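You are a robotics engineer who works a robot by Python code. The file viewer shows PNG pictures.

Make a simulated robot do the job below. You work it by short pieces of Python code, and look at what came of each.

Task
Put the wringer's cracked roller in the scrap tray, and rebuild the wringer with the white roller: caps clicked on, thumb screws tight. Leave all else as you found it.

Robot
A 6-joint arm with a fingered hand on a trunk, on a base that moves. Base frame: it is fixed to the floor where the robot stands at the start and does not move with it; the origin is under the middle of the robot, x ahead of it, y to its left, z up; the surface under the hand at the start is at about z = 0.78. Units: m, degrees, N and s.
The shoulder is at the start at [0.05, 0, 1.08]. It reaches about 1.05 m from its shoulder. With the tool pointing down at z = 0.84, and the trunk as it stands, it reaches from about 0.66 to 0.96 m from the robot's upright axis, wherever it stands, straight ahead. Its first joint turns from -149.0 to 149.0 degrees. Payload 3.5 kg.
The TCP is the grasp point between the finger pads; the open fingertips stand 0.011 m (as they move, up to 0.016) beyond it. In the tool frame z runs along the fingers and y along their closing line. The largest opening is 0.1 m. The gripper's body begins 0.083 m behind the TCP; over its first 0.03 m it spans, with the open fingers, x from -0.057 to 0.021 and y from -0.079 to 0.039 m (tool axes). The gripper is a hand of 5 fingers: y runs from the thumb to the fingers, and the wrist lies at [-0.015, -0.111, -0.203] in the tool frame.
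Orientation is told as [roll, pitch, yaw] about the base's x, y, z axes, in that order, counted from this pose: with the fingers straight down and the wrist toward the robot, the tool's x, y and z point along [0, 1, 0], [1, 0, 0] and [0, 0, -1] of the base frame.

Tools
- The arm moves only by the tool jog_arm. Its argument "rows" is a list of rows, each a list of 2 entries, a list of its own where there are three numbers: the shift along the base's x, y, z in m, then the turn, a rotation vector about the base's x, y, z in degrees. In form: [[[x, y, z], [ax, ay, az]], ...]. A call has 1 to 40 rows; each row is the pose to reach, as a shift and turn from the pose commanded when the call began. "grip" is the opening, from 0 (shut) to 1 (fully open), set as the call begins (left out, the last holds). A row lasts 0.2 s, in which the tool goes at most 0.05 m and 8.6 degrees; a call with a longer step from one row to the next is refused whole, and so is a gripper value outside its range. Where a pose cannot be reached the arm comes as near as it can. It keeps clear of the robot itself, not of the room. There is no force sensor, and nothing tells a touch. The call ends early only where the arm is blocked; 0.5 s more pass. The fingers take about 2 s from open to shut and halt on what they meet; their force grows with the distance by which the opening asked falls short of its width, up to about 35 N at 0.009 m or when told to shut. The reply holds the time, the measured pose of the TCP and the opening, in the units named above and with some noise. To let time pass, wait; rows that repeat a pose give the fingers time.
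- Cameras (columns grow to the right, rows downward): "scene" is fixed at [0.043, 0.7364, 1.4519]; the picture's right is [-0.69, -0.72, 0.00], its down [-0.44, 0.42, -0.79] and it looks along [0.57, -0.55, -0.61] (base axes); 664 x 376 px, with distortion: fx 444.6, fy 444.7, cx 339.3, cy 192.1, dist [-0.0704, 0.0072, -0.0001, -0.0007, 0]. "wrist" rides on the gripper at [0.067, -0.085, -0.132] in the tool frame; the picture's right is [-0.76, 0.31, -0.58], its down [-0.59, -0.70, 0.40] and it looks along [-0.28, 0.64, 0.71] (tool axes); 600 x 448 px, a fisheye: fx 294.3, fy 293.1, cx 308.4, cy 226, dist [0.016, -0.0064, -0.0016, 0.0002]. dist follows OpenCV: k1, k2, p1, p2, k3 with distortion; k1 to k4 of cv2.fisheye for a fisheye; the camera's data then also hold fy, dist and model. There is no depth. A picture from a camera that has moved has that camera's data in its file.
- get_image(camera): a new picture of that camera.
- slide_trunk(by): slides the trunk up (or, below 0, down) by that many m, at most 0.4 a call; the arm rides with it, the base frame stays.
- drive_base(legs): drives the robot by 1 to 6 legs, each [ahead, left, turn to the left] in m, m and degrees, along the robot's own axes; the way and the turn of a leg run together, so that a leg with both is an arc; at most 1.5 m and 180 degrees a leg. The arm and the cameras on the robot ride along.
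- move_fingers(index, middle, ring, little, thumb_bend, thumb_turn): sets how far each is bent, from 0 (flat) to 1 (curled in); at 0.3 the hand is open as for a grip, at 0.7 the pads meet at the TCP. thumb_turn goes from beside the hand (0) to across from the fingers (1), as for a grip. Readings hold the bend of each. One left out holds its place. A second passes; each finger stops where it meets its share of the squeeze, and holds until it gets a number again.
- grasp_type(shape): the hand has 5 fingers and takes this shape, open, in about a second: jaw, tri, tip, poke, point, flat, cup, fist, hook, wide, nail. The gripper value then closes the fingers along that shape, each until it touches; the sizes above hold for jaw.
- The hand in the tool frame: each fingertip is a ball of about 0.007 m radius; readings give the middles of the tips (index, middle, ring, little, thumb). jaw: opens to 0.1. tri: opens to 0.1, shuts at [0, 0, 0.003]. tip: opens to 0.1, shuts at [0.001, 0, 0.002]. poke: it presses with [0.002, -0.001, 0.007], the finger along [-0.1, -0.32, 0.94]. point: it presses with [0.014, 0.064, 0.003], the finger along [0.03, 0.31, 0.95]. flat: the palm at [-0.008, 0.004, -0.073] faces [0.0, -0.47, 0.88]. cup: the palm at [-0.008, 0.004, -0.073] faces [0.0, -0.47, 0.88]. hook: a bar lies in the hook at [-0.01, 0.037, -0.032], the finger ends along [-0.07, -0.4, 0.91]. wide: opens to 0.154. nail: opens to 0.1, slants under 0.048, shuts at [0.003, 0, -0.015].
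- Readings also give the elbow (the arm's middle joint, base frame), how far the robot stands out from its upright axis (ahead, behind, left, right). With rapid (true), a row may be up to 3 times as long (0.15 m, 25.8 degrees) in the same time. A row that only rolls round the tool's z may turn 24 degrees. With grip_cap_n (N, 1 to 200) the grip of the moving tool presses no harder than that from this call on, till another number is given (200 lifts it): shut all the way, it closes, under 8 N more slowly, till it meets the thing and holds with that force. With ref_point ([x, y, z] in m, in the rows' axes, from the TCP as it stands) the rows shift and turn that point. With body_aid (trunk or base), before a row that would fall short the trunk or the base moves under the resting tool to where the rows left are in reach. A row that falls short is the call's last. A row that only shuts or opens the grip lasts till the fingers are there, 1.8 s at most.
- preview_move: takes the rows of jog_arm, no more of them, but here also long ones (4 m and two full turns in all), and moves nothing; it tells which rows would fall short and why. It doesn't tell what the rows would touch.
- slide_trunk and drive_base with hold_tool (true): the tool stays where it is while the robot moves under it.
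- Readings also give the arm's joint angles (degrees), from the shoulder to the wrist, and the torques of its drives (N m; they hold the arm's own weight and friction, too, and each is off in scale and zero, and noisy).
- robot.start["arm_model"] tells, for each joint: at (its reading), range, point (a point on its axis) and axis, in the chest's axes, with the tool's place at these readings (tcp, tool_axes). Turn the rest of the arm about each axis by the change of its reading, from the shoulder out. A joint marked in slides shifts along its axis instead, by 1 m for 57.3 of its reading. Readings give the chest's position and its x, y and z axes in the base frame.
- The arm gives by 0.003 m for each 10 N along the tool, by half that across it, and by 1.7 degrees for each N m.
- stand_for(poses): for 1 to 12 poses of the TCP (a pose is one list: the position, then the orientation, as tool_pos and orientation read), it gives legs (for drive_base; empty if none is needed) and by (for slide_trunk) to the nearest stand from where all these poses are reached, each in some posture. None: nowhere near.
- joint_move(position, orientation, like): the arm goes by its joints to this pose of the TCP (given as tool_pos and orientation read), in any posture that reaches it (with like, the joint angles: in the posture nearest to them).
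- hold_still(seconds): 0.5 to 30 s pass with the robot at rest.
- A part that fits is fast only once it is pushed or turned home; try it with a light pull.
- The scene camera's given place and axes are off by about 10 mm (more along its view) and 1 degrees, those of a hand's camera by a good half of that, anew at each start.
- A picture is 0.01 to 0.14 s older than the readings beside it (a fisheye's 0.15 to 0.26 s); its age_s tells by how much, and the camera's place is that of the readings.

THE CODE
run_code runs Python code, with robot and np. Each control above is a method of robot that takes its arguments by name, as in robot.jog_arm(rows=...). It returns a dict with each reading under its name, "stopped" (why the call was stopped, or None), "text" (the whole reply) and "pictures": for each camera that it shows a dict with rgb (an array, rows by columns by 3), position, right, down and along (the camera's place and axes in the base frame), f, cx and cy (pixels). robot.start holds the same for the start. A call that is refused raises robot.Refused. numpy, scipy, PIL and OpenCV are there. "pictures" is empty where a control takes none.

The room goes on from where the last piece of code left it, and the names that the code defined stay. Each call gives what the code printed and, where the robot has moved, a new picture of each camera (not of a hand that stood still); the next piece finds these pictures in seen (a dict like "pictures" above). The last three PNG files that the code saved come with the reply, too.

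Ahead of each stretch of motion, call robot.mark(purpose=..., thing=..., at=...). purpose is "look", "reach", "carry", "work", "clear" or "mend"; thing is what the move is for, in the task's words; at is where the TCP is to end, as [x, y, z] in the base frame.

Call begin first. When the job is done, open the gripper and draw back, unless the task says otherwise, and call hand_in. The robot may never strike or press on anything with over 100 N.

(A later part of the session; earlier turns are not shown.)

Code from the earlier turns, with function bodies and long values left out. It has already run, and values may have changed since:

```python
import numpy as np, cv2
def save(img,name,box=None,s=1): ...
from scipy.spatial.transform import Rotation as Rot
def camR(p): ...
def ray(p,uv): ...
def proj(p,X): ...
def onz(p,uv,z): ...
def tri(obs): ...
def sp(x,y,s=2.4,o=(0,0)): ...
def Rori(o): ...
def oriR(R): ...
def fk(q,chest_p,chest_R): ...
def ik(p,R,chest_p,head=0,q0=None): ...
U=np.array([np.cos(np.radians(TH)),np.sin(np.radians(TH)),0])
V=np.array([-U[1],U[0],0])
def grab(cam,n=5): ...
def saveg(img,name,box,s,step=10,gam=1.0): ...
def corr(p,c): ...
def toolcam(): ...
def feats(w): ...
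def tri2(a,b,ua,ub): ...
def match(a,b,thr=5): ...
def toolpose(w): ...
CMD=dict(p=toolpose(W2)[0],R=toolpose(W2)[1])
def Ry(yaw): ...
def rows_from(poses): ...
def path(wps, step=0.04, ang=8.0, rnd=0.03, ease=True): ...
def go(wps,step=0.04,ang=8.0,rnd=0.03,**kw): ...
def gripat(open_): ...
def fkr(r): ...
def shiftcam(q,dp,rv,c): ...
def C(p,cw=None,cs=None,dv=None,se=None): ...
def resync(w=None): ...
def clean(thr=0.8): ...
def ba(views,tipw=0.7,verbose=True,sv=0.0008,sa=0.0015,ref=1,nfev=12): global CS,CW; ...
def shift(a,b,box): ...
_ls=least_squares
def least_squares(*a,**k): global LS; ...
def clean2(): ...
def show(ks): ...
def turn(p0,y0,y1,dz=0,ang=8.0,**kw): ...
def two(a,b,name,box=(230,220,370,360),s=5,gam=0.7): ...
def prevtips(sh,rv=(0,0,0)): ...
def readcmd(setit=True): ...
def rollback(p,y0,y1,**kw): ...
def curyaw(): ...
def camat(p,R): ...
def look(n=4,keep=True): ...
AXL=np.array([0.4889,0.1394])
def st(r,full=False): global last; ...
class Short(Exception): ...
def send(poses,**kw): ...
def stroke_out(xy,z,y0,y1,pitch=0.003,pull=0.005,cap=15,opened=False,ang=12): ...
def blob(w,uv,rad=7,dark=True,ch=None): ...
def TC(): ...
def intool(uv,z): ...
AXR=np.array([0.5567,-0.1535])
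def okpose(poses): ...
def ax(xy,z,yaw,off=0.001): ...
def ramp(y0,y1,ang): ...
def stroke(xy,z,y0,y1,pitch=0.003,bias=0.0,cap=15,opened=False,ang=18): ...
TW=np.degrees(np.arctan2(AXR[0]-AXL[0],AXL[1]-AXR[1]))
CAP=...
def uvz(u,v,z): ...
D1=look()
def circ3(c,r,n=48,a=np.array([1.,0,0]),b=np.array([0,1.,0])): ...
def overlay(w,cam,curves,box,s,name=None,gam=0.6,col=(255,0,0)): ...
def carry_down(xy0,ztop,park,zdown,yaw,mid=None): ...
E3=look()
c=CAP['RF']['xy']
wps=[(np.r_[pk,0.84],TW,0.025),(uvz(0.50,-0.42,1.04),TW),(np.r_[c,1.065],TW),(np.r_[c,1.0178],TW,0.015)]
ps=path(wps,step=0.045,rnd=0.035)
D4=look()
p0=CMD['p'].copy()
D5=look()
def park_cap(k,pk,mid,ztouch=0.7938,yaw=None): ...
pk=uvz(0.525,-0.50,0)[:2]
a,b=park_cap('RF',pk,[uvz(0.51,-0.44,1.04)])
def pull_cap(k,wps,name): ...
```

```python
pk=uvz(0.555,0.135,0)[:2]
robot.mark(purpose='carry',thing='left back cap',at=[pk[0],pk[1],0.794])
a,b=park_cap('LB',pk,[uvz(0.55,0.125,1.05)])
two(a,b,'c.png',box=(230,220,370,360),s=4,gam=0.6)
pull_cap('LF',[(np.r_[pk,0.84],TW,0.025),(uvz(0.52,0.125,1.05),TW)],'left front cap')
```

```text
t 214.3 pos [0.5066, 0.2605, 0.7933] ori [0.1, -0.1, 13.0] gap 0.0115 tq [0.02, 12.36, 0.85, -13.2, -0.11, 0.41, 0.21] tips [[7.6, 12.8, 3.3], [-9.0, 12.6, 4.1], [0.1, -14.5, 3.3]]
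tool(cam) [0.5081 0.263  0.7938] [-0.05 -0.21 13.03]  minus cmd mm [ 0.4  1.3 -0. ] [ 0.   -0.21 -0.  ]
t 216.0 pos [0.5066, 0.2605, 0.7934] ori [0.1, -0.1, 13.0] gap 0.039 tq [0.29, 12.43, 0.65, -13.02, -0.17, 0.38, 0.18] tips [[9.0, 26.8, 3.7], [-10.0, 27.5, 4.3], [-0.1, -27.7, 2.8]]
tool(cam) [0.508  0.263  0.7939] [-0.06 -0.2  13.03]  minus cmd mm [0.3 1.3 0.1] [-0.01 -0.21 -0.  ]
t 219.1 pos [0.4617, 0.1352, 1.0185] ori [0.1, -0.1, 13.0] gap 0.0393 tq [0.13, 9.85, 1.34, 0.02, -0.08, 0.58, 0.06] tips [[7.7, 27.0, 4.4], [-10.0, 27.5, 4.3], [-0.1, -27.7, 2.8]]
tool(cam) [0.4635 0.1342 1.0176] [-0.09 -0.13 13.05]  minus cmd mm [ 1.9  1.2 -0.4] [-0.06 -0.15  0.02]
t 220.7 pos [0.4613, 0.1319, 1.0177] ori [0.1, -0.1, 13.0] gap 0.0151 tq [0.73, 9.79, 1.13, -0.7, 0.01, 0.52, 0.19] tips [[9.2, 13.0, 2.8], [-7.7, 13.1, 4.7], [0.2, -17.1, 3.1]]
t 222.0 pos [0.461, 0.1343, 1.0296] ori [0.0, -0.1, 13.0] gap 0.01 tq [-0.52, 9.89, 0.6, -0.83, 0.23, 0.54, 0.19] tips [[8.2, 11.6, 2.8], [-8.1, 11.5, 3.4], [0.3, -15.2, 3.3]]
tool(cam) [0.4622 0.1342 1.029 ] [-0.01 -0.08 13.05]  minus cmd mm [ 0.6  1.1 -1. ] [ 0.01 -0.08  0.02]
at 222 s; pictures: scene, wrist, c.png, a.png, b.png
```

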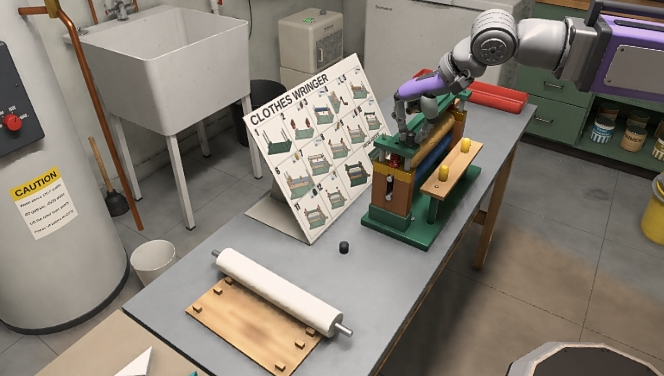

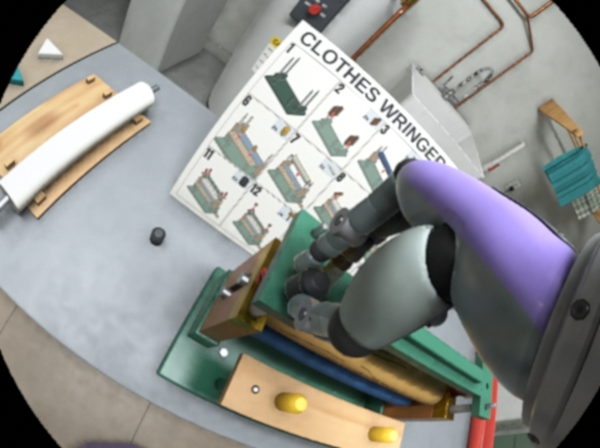

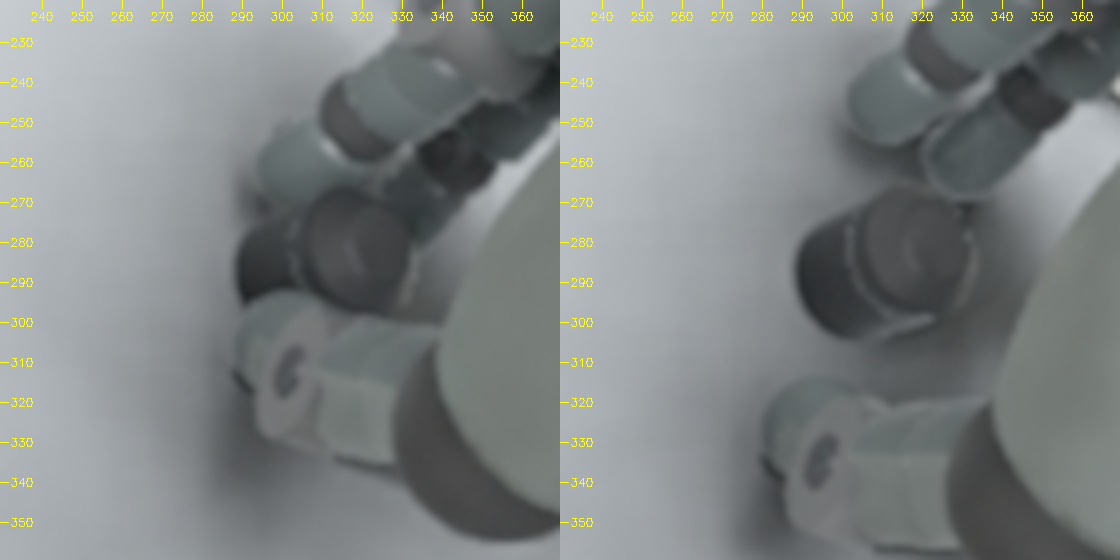

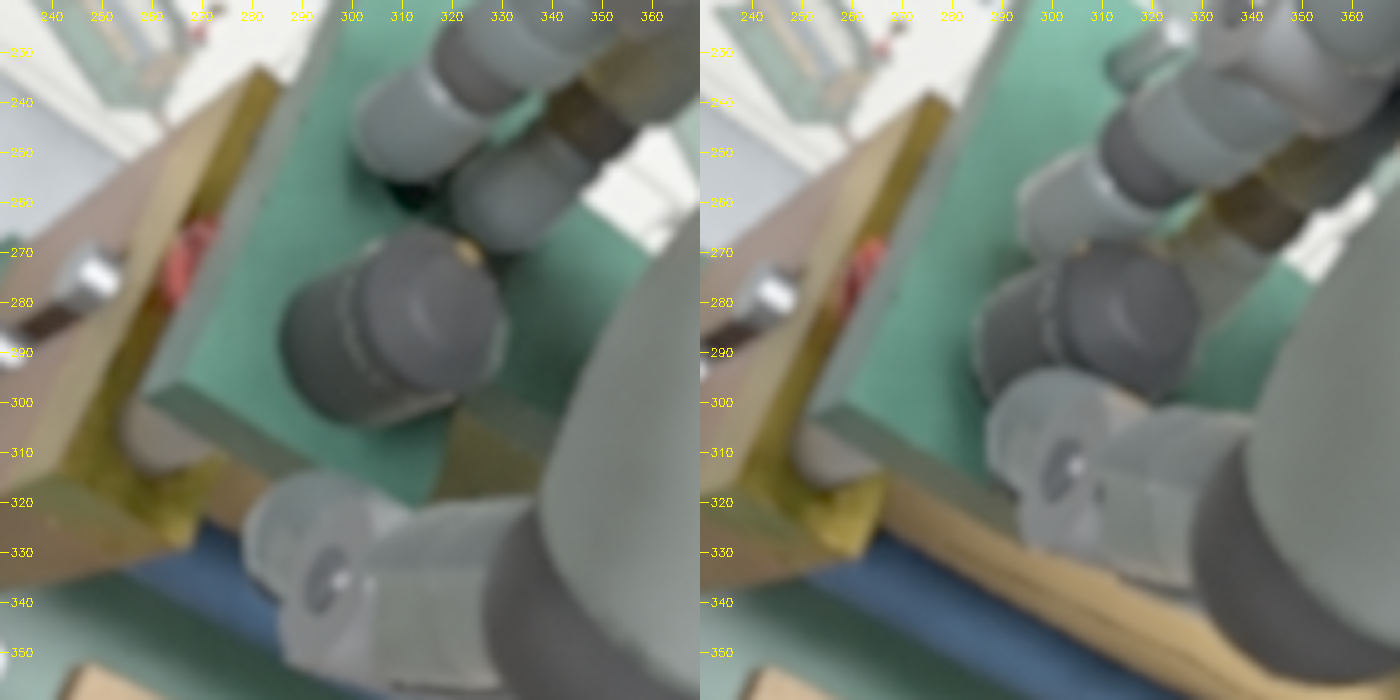

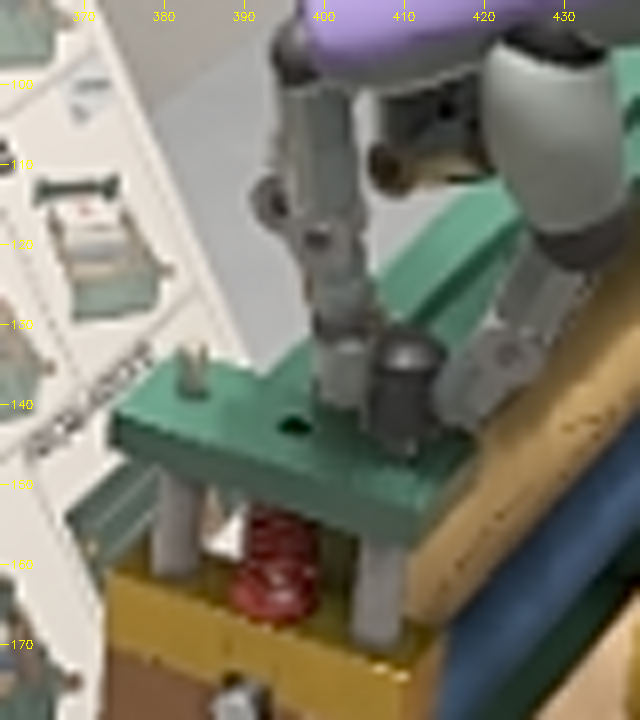

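```python
pk=uvz(0.555,0.178,0)[:2]
robot.mark(purpose='carry',thing='left front cap',at=[pk[0],pk[1],0.794])
a,b=park_cap('LF',pk,[uvz(0.52,0.135,1.05)])
two(a,b,'c.png',box=(230,220,400,360),s=4,gam=0.6)
WC=(AXL+AXR)/2
robot.mark(purpose='reach',thing='top beam',at=[WC[0],WC[1],1.0005])
wps=[(np.r_[pk,0.84],TW,0.025),(uvz(0.535,0.14,1.03),TW),(uvz(0.515,0.06,1.075),TW),(np.r_[WC,1.065],TW),(np.r_[WC,1.0005],TW,0.018)]
ps=path(wps,step=0.048,rnd=0.035); print(okpose(ps))
send(ps[:3]); 
send(ps[3:],grip=0.66)
F0=look(); SB0=grab('scene',10)
saveg(F0['rgbf'],'a.png',None or (0,0,600,448),2.4,step=0,gam=0.8)
saveg(SB0['rgbf'],'b.png',(360,60,490,190),8,gam=0.75)
```

```text
t 225.3 pos [0.4968, 0.3025, 0.7941] ori [0.1, -0.1, 13.0] gap 0.0121 tq [-0.18, 11.23, 0.59, -11.49, -0.08, 0.19, 0.24] tips [[8.2, 11.6, 2.8], [-8.9, 10.9, 4.7], [-1.4, -15.4, 3.5]]
tool(cam) [0.497  0.3034 0.7941] [ 0.11 -0.15 13.02]  minus cmd mm [-0.6 -0.1  0.3] [ 0.14 -0.12 -0.02]
t 227.2 pos [0.4975, 0.3033, 0.7945] ori [0.1, -0.1, 13.0] gap 0.0402 tq [0.39, 12.81, 1.58, -12.17, -0.16, 0.46, 0.22] tips [[9.0, 27.2, 4.3], [-7.7, 26.7, 4.3], [0.0, -28.6, 3.4]]
tool(cam) [0.4978 0.3027 0.7935] [ 0.06 -0.13 13.01]  minus cmd mm [ 0.2 -0.8 -0.3] [ 0.09 -0.11 -0.02]
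(True, 'every row is in reach')
t 228.3 pos [0.4965, 0.2957, 0.8664] ori [0.1, -0.1, 13.1] gap 0.0402 tq [-0.23, 12.0, 1.22, -8.55, -0.3, 0.41, 0.18] tips [[9.0, 27.2, 4.3], [-7.7, 26.7, 4.3], [0.0, -28.6, 3.4]]
t 231.6 pos [0.5221, -0.0083, 0.9999] ori [0.1, -0.1, 13.0] gap 0.066 tq [-0.13, 10.42, 1.0, -1.43, 0.16, 0.72, 0.12] tips [[8.7, 40.1, 4.2], [-8.5, 39.6, 3.5], [0.2, -40.7, 2.9]]
tool(cam) [ 0.5245 -0.008   0.9991] [ 0.09 -0.11 13.03]  minus cmd mm [ 1.7 -1.  -1.4] [ 0.11 -0.08  0.  ]
at 232 s; pictures: scene, wrist, c.png, a.png, b.png
```

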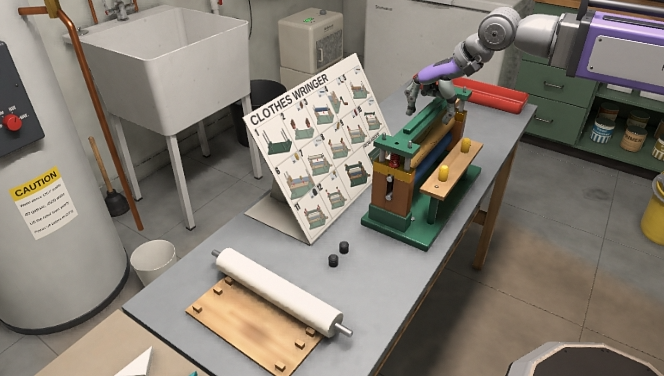

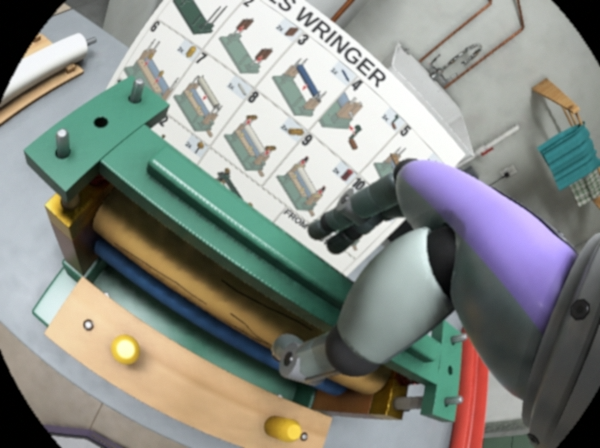

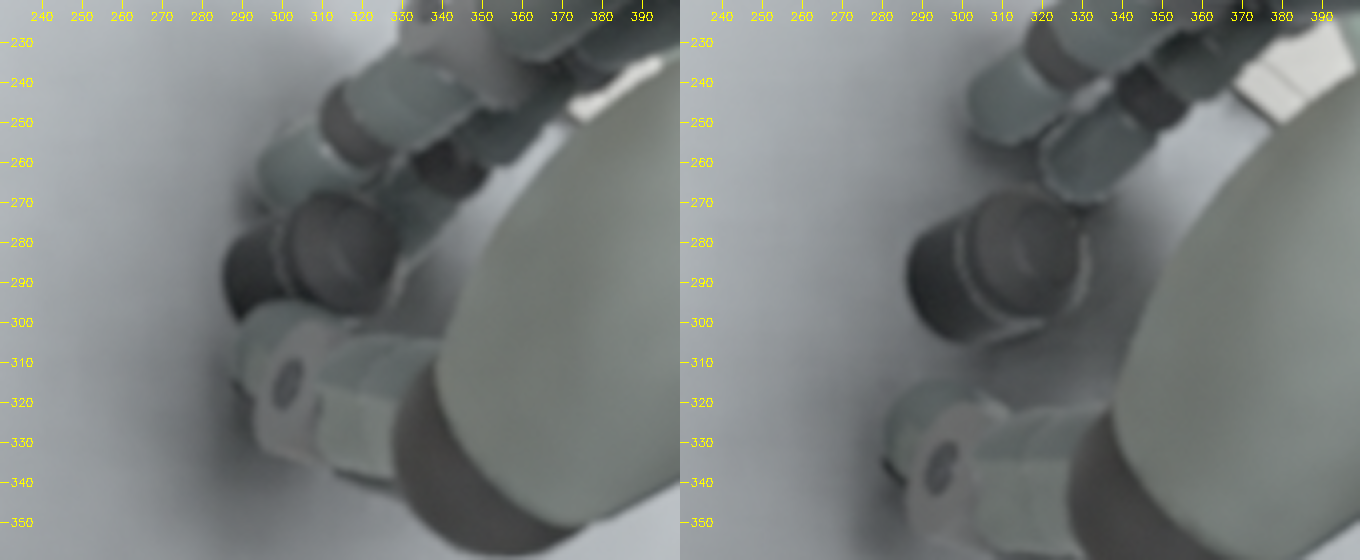

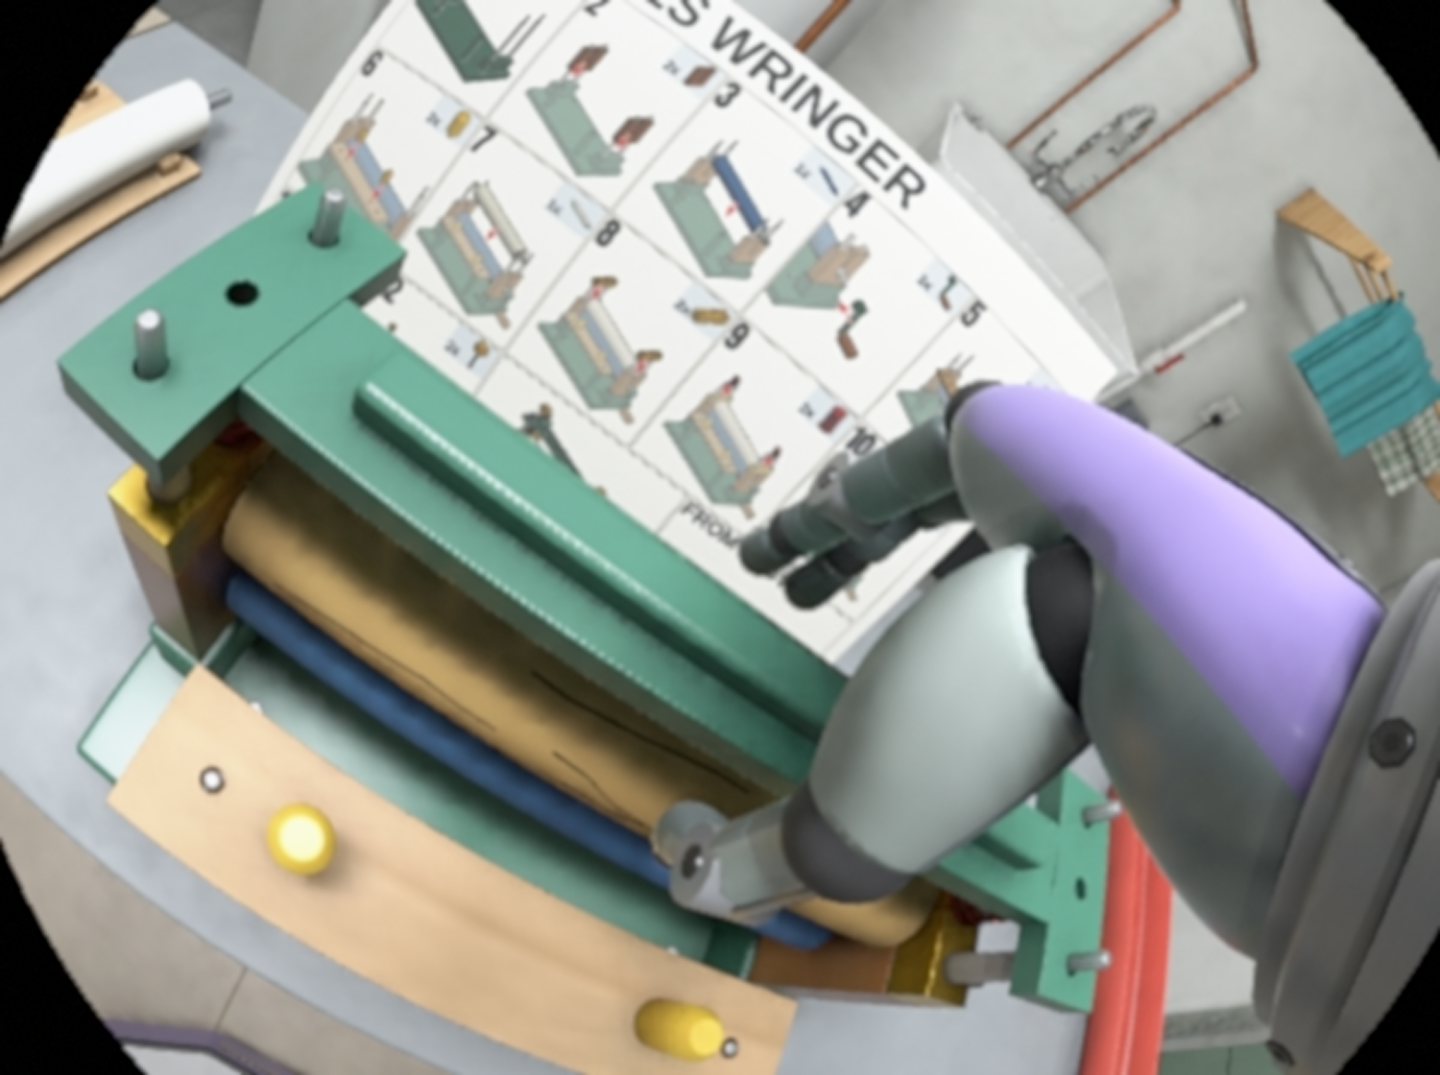

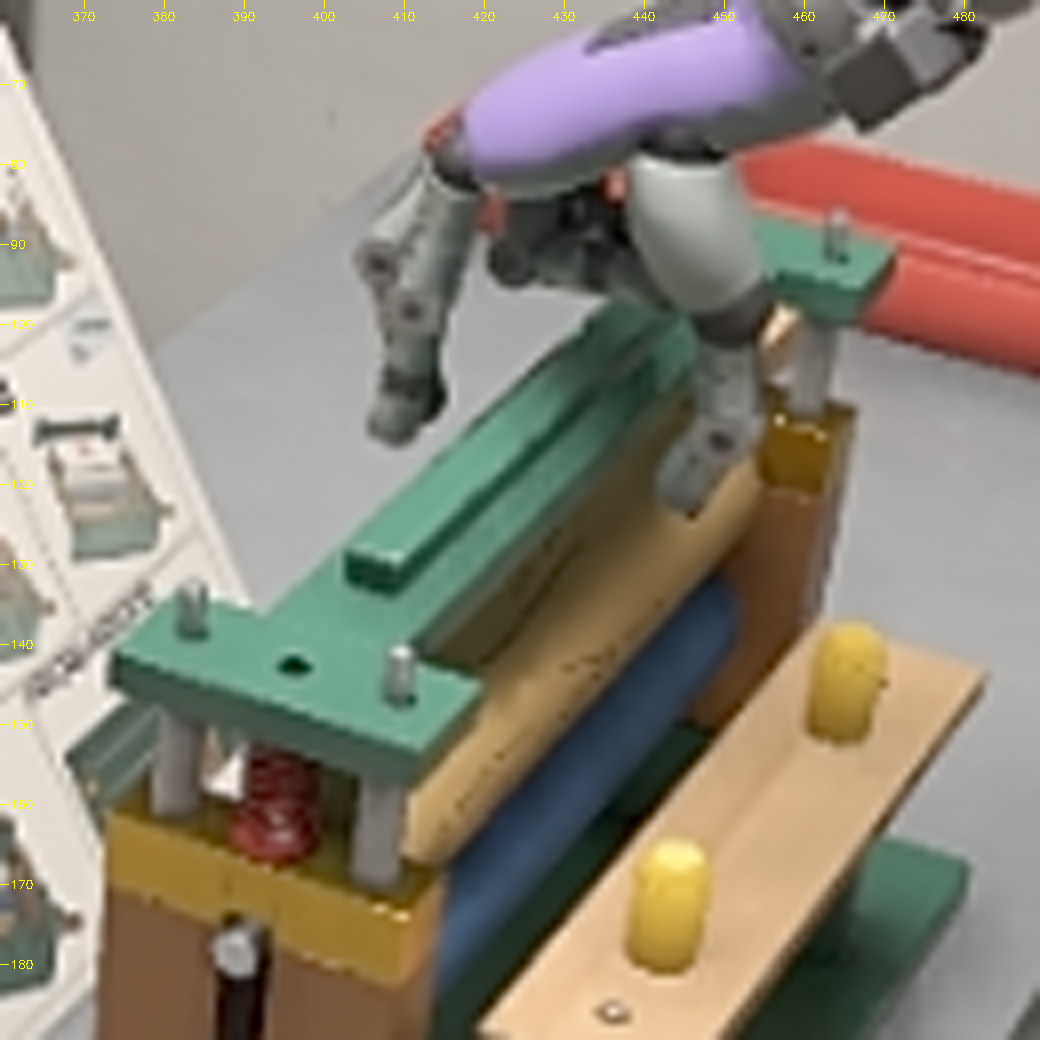

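```python
robot.mark(purpose='carry',thing='top beam',at=list(uvz(0.725,-0.49,0.789)))
send([(CMD['p'],CMD['R'])],grip=0.0,grip_cap_n=22)
F1=look()
p0=CMD['p'].copy(); BEAM=dict(p=p0.copy(),open=F0,grip=F1)
r=send([(p0+[0,0,d],CMD['R']) for d in (0.002,0.005,0.009,0.013,0.017,0.021)])
F2=look(); SB2=grab('scene',10); BEAM['up']=F2
saveg(F2['rgbf'],'a.png',(0,0,600,448),2.4,step=0,gam=0.8)
saveg(SB2['rgbf'],'b.png',(360,60,490,190),8,gam=0.75)
```

```text
t 234.2 pos [0.5225, -0.008, 1.0] ori [0.1, -0.1, 13.1] gap 0.0263 tq [0.86, 9.83, 1.26, -2.72, 0.11, 0.22, 0.03] tips [[7.6, 22.0, 4.1], [-9.7, 22.1, 3.9], [0.0, -22.9, 3.4]]
tool(cam) [ 0.5247 -0.0075  0.9994] [ 0.11 -0.14 13.08]  minus cmd mm [ 1.9 -0.4 -1.1] [ 0.13 -0.11  0.04]
t 236.1 pos [0.5237, -0.0078, 1.0201] ori [0.1, -0.1, 13.0] gap 0.0252 tq [0.76, 12.34, 0.49, 0.24, 0.23, 1.35, 0.32] tips [[7.6, 22.0, 4.1], [-9.2, 22.6, 3.3], [0.0, -22.9, 3.4]]
tool(cam) [ 0.5237 -0.0072  1.0207] [-0.01 -0.17 12.96]  minus cmd mm [ 0.9 -0.2 -0.8] [ 0.02 -0.17 -0.07]
at 236 s; pictures: scene, wrist, a.png, b.png
```

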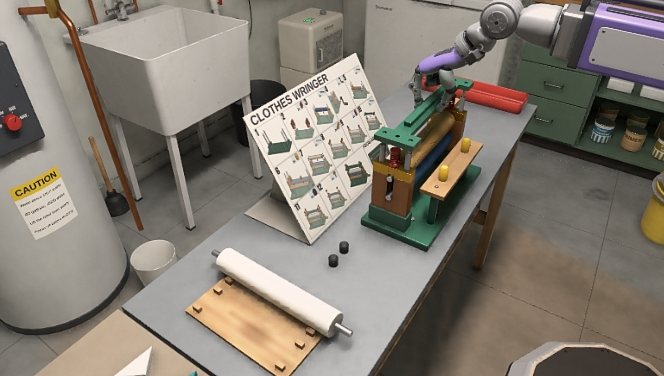

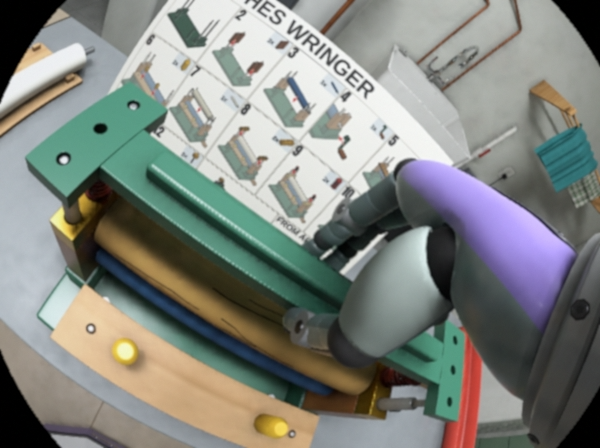

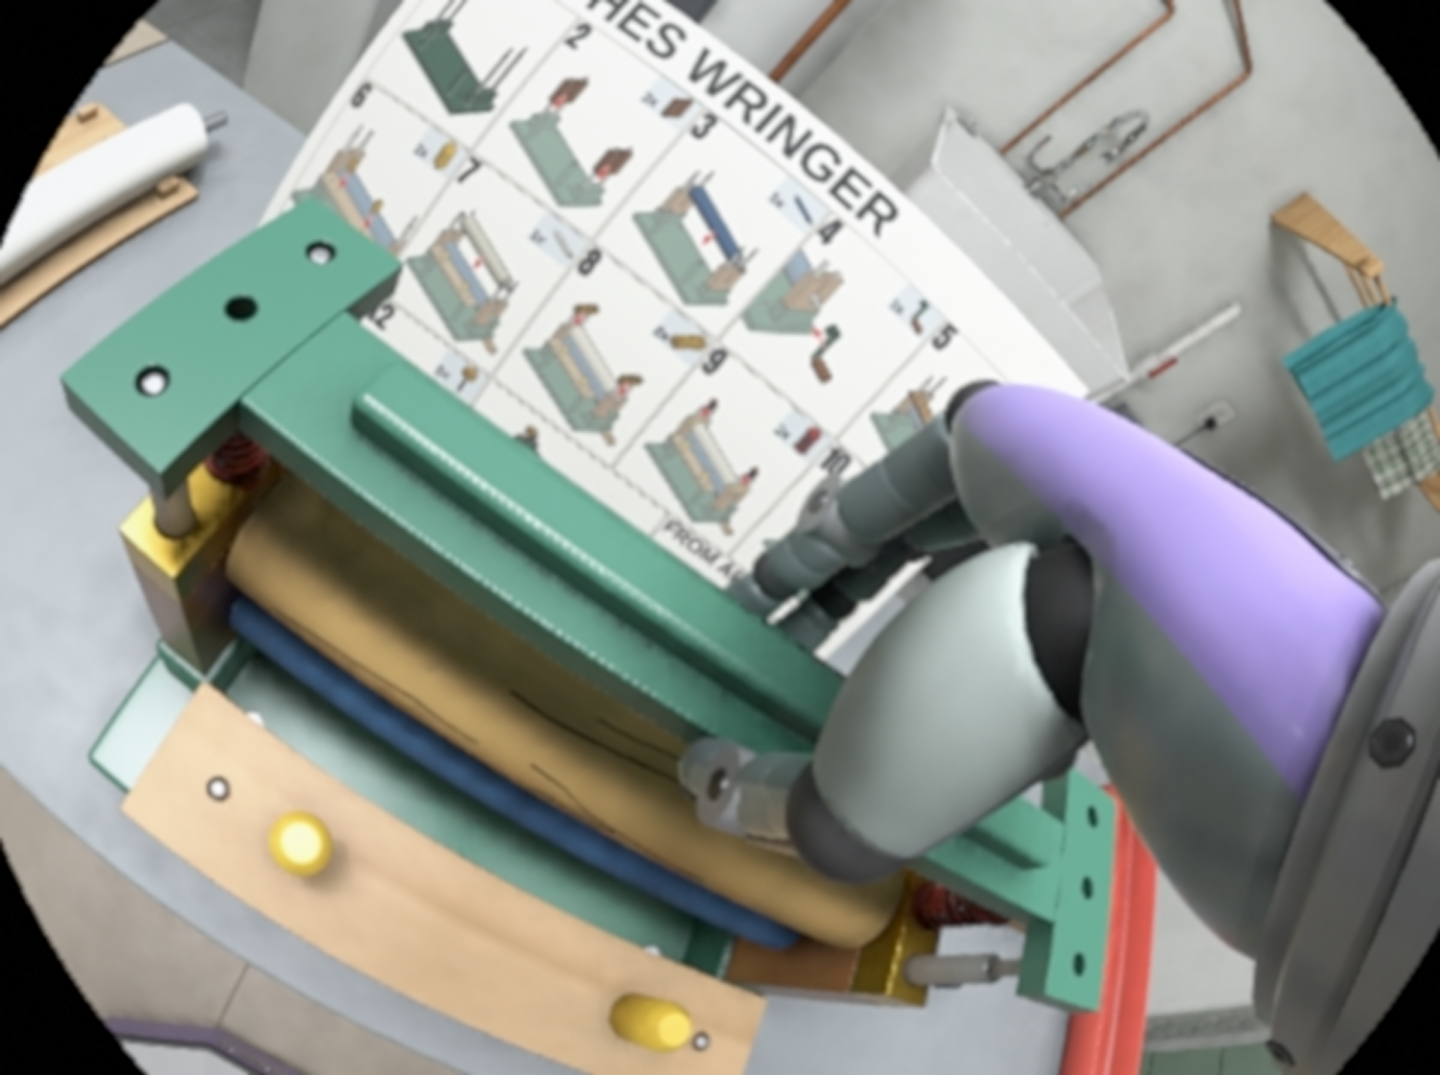

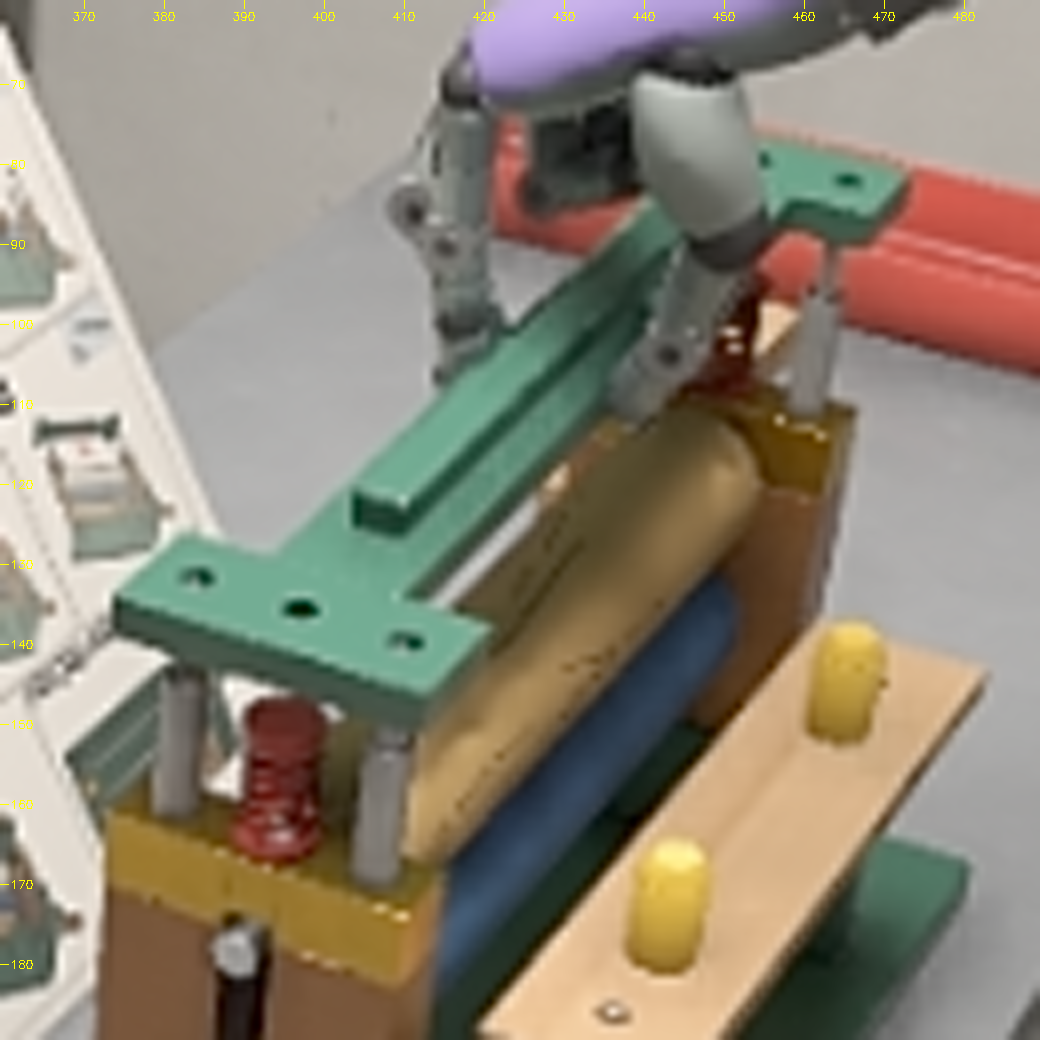

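```python
BP=uvz(0.722,-0.49,0)[:2]
wps=[(np.r_[WC,1.035],TW,0.007),(np.r_[WC,1.08],TW,0.025),(uvz(0.56,-0.42,1.08),TW),(np.r_[BP,1.03],TW),(np.r_[BP,0.96],TW,0.03)]
ps=path(wps,step=0.04,rnd=0.05); print(okpose(ps))
send(ps)
F3=look()
r=robot.slide_trunk(by=-0.11); st(r); print(r['chest position'],r['joint angles'])
CMD['p']=CMD['p']+[0,0,-0.11]
readcmd(False)
F4=look()
saveg(F4['rgbf'],'a.png',(0,0,600,448),2.4,step=0,gam=0.8)
```

```text
(True, 'every row is in reach')
t 241.2 pos [0.8156, -0.3063, 0.9599] ori [0.1, -0.1, 13.0] gap 0.0251 tq [0.42, 19.92, 0.85, -1.97, 0.78, 1.02, 0.22] tips [[7.7, 21.1, 3.3], [-9.2, 22.6, 3.3], [-0.3, -22.8, 2.1]]
tool(cam) [ 0.8164 -0.3067  0.9604] [ 0.04 -0.14 12.96]  minus cmd mm [-0.6 -0.2  0.4] [ 0.07 -0.12 -0.08]
t 243.2 pos [0.8161, -0.3069, 0.8503] ori [0.2, -0.1, 13.0] gap 0.0251 tq [0.34, 19.26, 0.95, -2.44, 0.83, 1.07, 0.2] tips [[7.7, 21.1, 3.3], [-9.2, 22.6, 3.3], [-0.3, -22.8, 2.1]]
[-0.1067, -0.1842, 1.1014] [26.1, 86.6, 0.0, 17.8, 19.1, -53.9, -32.5]
cmd read [ 0.8161 -0.3071  0.8499] [-0.71  0.38 14.05] resid 0.99  vs mine mm [-0.9 -0.6 -0.1] [-0.77  0.2   1.02]
tool(cam) [ 0.817  -0.307   0.8504] [ 0.07 -0.12 12.97]  minus cmd mm [ 0.  -0.5  0.4] [ 0.09 -0.1  -0.06]
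at 243 s; pictures: scene, wrist, a.png
```

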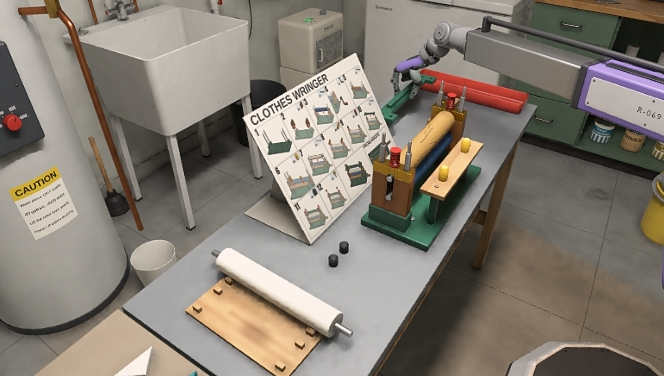

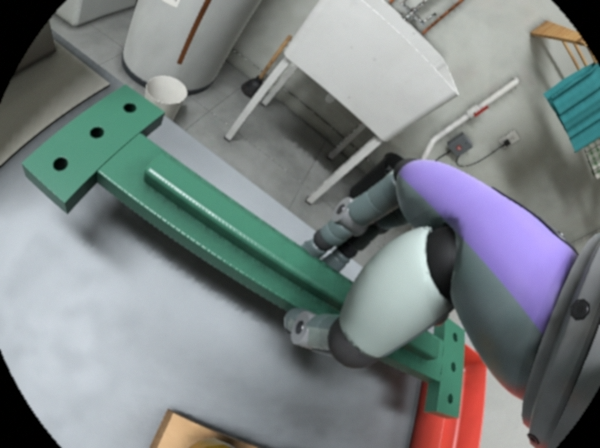

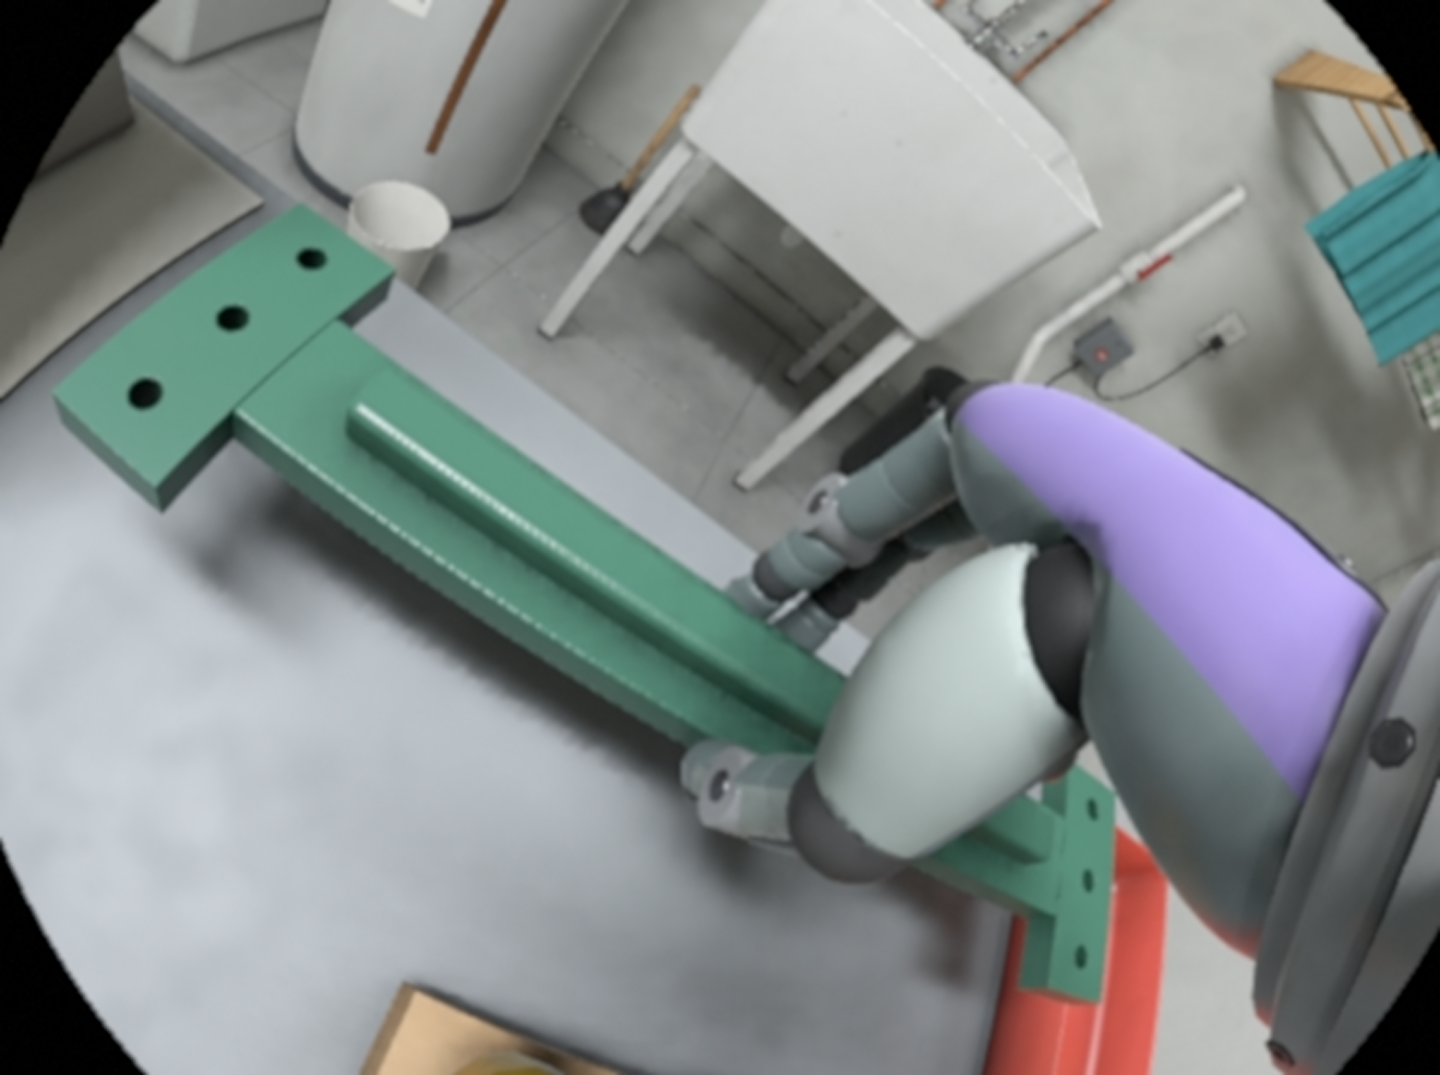

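```python
cm=camat(CMD['p'],CMD['R'])
def uv_(X): return np.round([X@U,X@V,X[2]],4)
for q in ((1008,920),(985,1070),(262,203),(5,395)): print(q,uv_(onz(cm,sp(*q),0.78)))
print('rim',uv_(onz(cm,sp(1113,826),0.822)),uv_(onz(cm,sp(1166,880),0.822)))
BH=np.array([[0.15,0.028,0],[0.15,0,0],[0.15,-0.028,0],[-0.15,0.028,0],[-0.15,0,0],[-0.15,-0.028,0]])
def beampose(w,guess,rads=(8,9,9,5,5,5)):
    uv=np.array([blob(w,g,r_)[0] for g,r_ in zip(guess,rads)])
    def f(x): return (proj(TC(),x[:3]+BH@Rot.from_rotvec(x[3:]).as_matrix().T)-uv).ravel()
    s=_ls(f,np.array([0,0,-0.003,0,0,0.])); print('beam in tool mm',np.round(s.x[:3]*1000,1),'deg',np.round(np.degrees(s.x[3:]),2),'res',np.round(s.fun,1))
    return s.x,uv
x4,uv4=beampose(F4,[sp(*q) for q in ((311,258),(232,318),(144,393),(1092,808),(1088,880),(1080,957))])
```

```text
(1008, 920) [ 0.7317 -0.7007  0.78  ]
(985, 1070) [ 0.6584 -0.7047  0.78  ]
(262, 203) [ 0.8109 -0.2615  0.78  ]
(5, 395) [ 0.6857 -0.2605  0.78  ]
rim [ 0.7815 -0.7222  0.822 ] [ 0.7733 -0.7909  0.822 ]
beam in tool mm [ 0.1 -1.2 -2.5] deg [ 0.03 -1.6  -1.18] res [ 0.   0.  -0.   0.1 -0.  -0.1  0.1  0.2  0.   0.  -0.1 -0.2]
at 243 s; pictures: none, as the robot has not moved
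```

```python
r=go([(np.r_[BP,0.80],TW,0.02),(np.r_[BP,0.7912],TW,0.004)],rnd=0.001)
F5=look()
robot.mark(purpose='clear',thing='top beam',at=[BP[0],BP[1],0.85])
send([(CMD['p'],CMD['R'])],grip=0.52)
F6=look(); BEAM['rel']=F6; BEAM['park']=CMD['p'].copy()
x6,uv6=beampose(F6,uv4+np.array([[1,-4]]*3+[[-2,0]]*3))
saveg(F6['rgbf'],'a.png',(0,0,600,448),2,step=0,gam=0.8)
S21=grab('scene',12)
saveg(S21['rgbf'],'b.png',(362,125,432,195),14,gam=0.75)
saveg(S21['rgbf'],'c.png',(425,70,480,130),14,gam=0.75)
```

```text
t 244.7 pos [0.8169, -0.3072, 0.7921] ori [0.2, -0.1, 13.0] gap 0.0251 tq [0.95, 17.46, 0.91, -5.79, 0.73, 0.76, 0.05] tips [[7.7, 21.1, 3.3], [-9.2, 22.6, 3.3], [-0.3, -22.8, 2.1]]
tool(cam) [ 0.8164 -0.3065  0.7929] [ 0.16 -0.13 12.96]  minus cmd mm [-0.6 -0.1  1.7] [ 0.19 -0.09 -0.07]
t 247.3 pos [0.8173, -0.307, 0.7919] ori [0.1, 0.0, 13.0] gap 0.0552 tq [0.23, 14.57, 0.58, -5.35, 0.36, 0.03, 0.13] tips [[8.6, 34.8, 4.1], [-9.1, 33.3, 4.6], [-0.9, -33.7, 3.2]]
tool(cam) [ 0.8168 -0.3063  0.7928] [ 0.14 -0.07 12.96]  minus cmd mm [-0.2  0.2  1.6] [ 0.16 -0.04 -0.07]
beam in tool mm [-3.3 -2.3 -4.6] deg [ 4.2   0.75 -3.4 ] res [ 0.8  1.1  0.2 -0.1 -1.4 -0.6  0.4  1.8  2.6  1.1 -2.6 -3.3]
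at 247 s; pictures: scene, wrist, a.png, b.png, c.png
```

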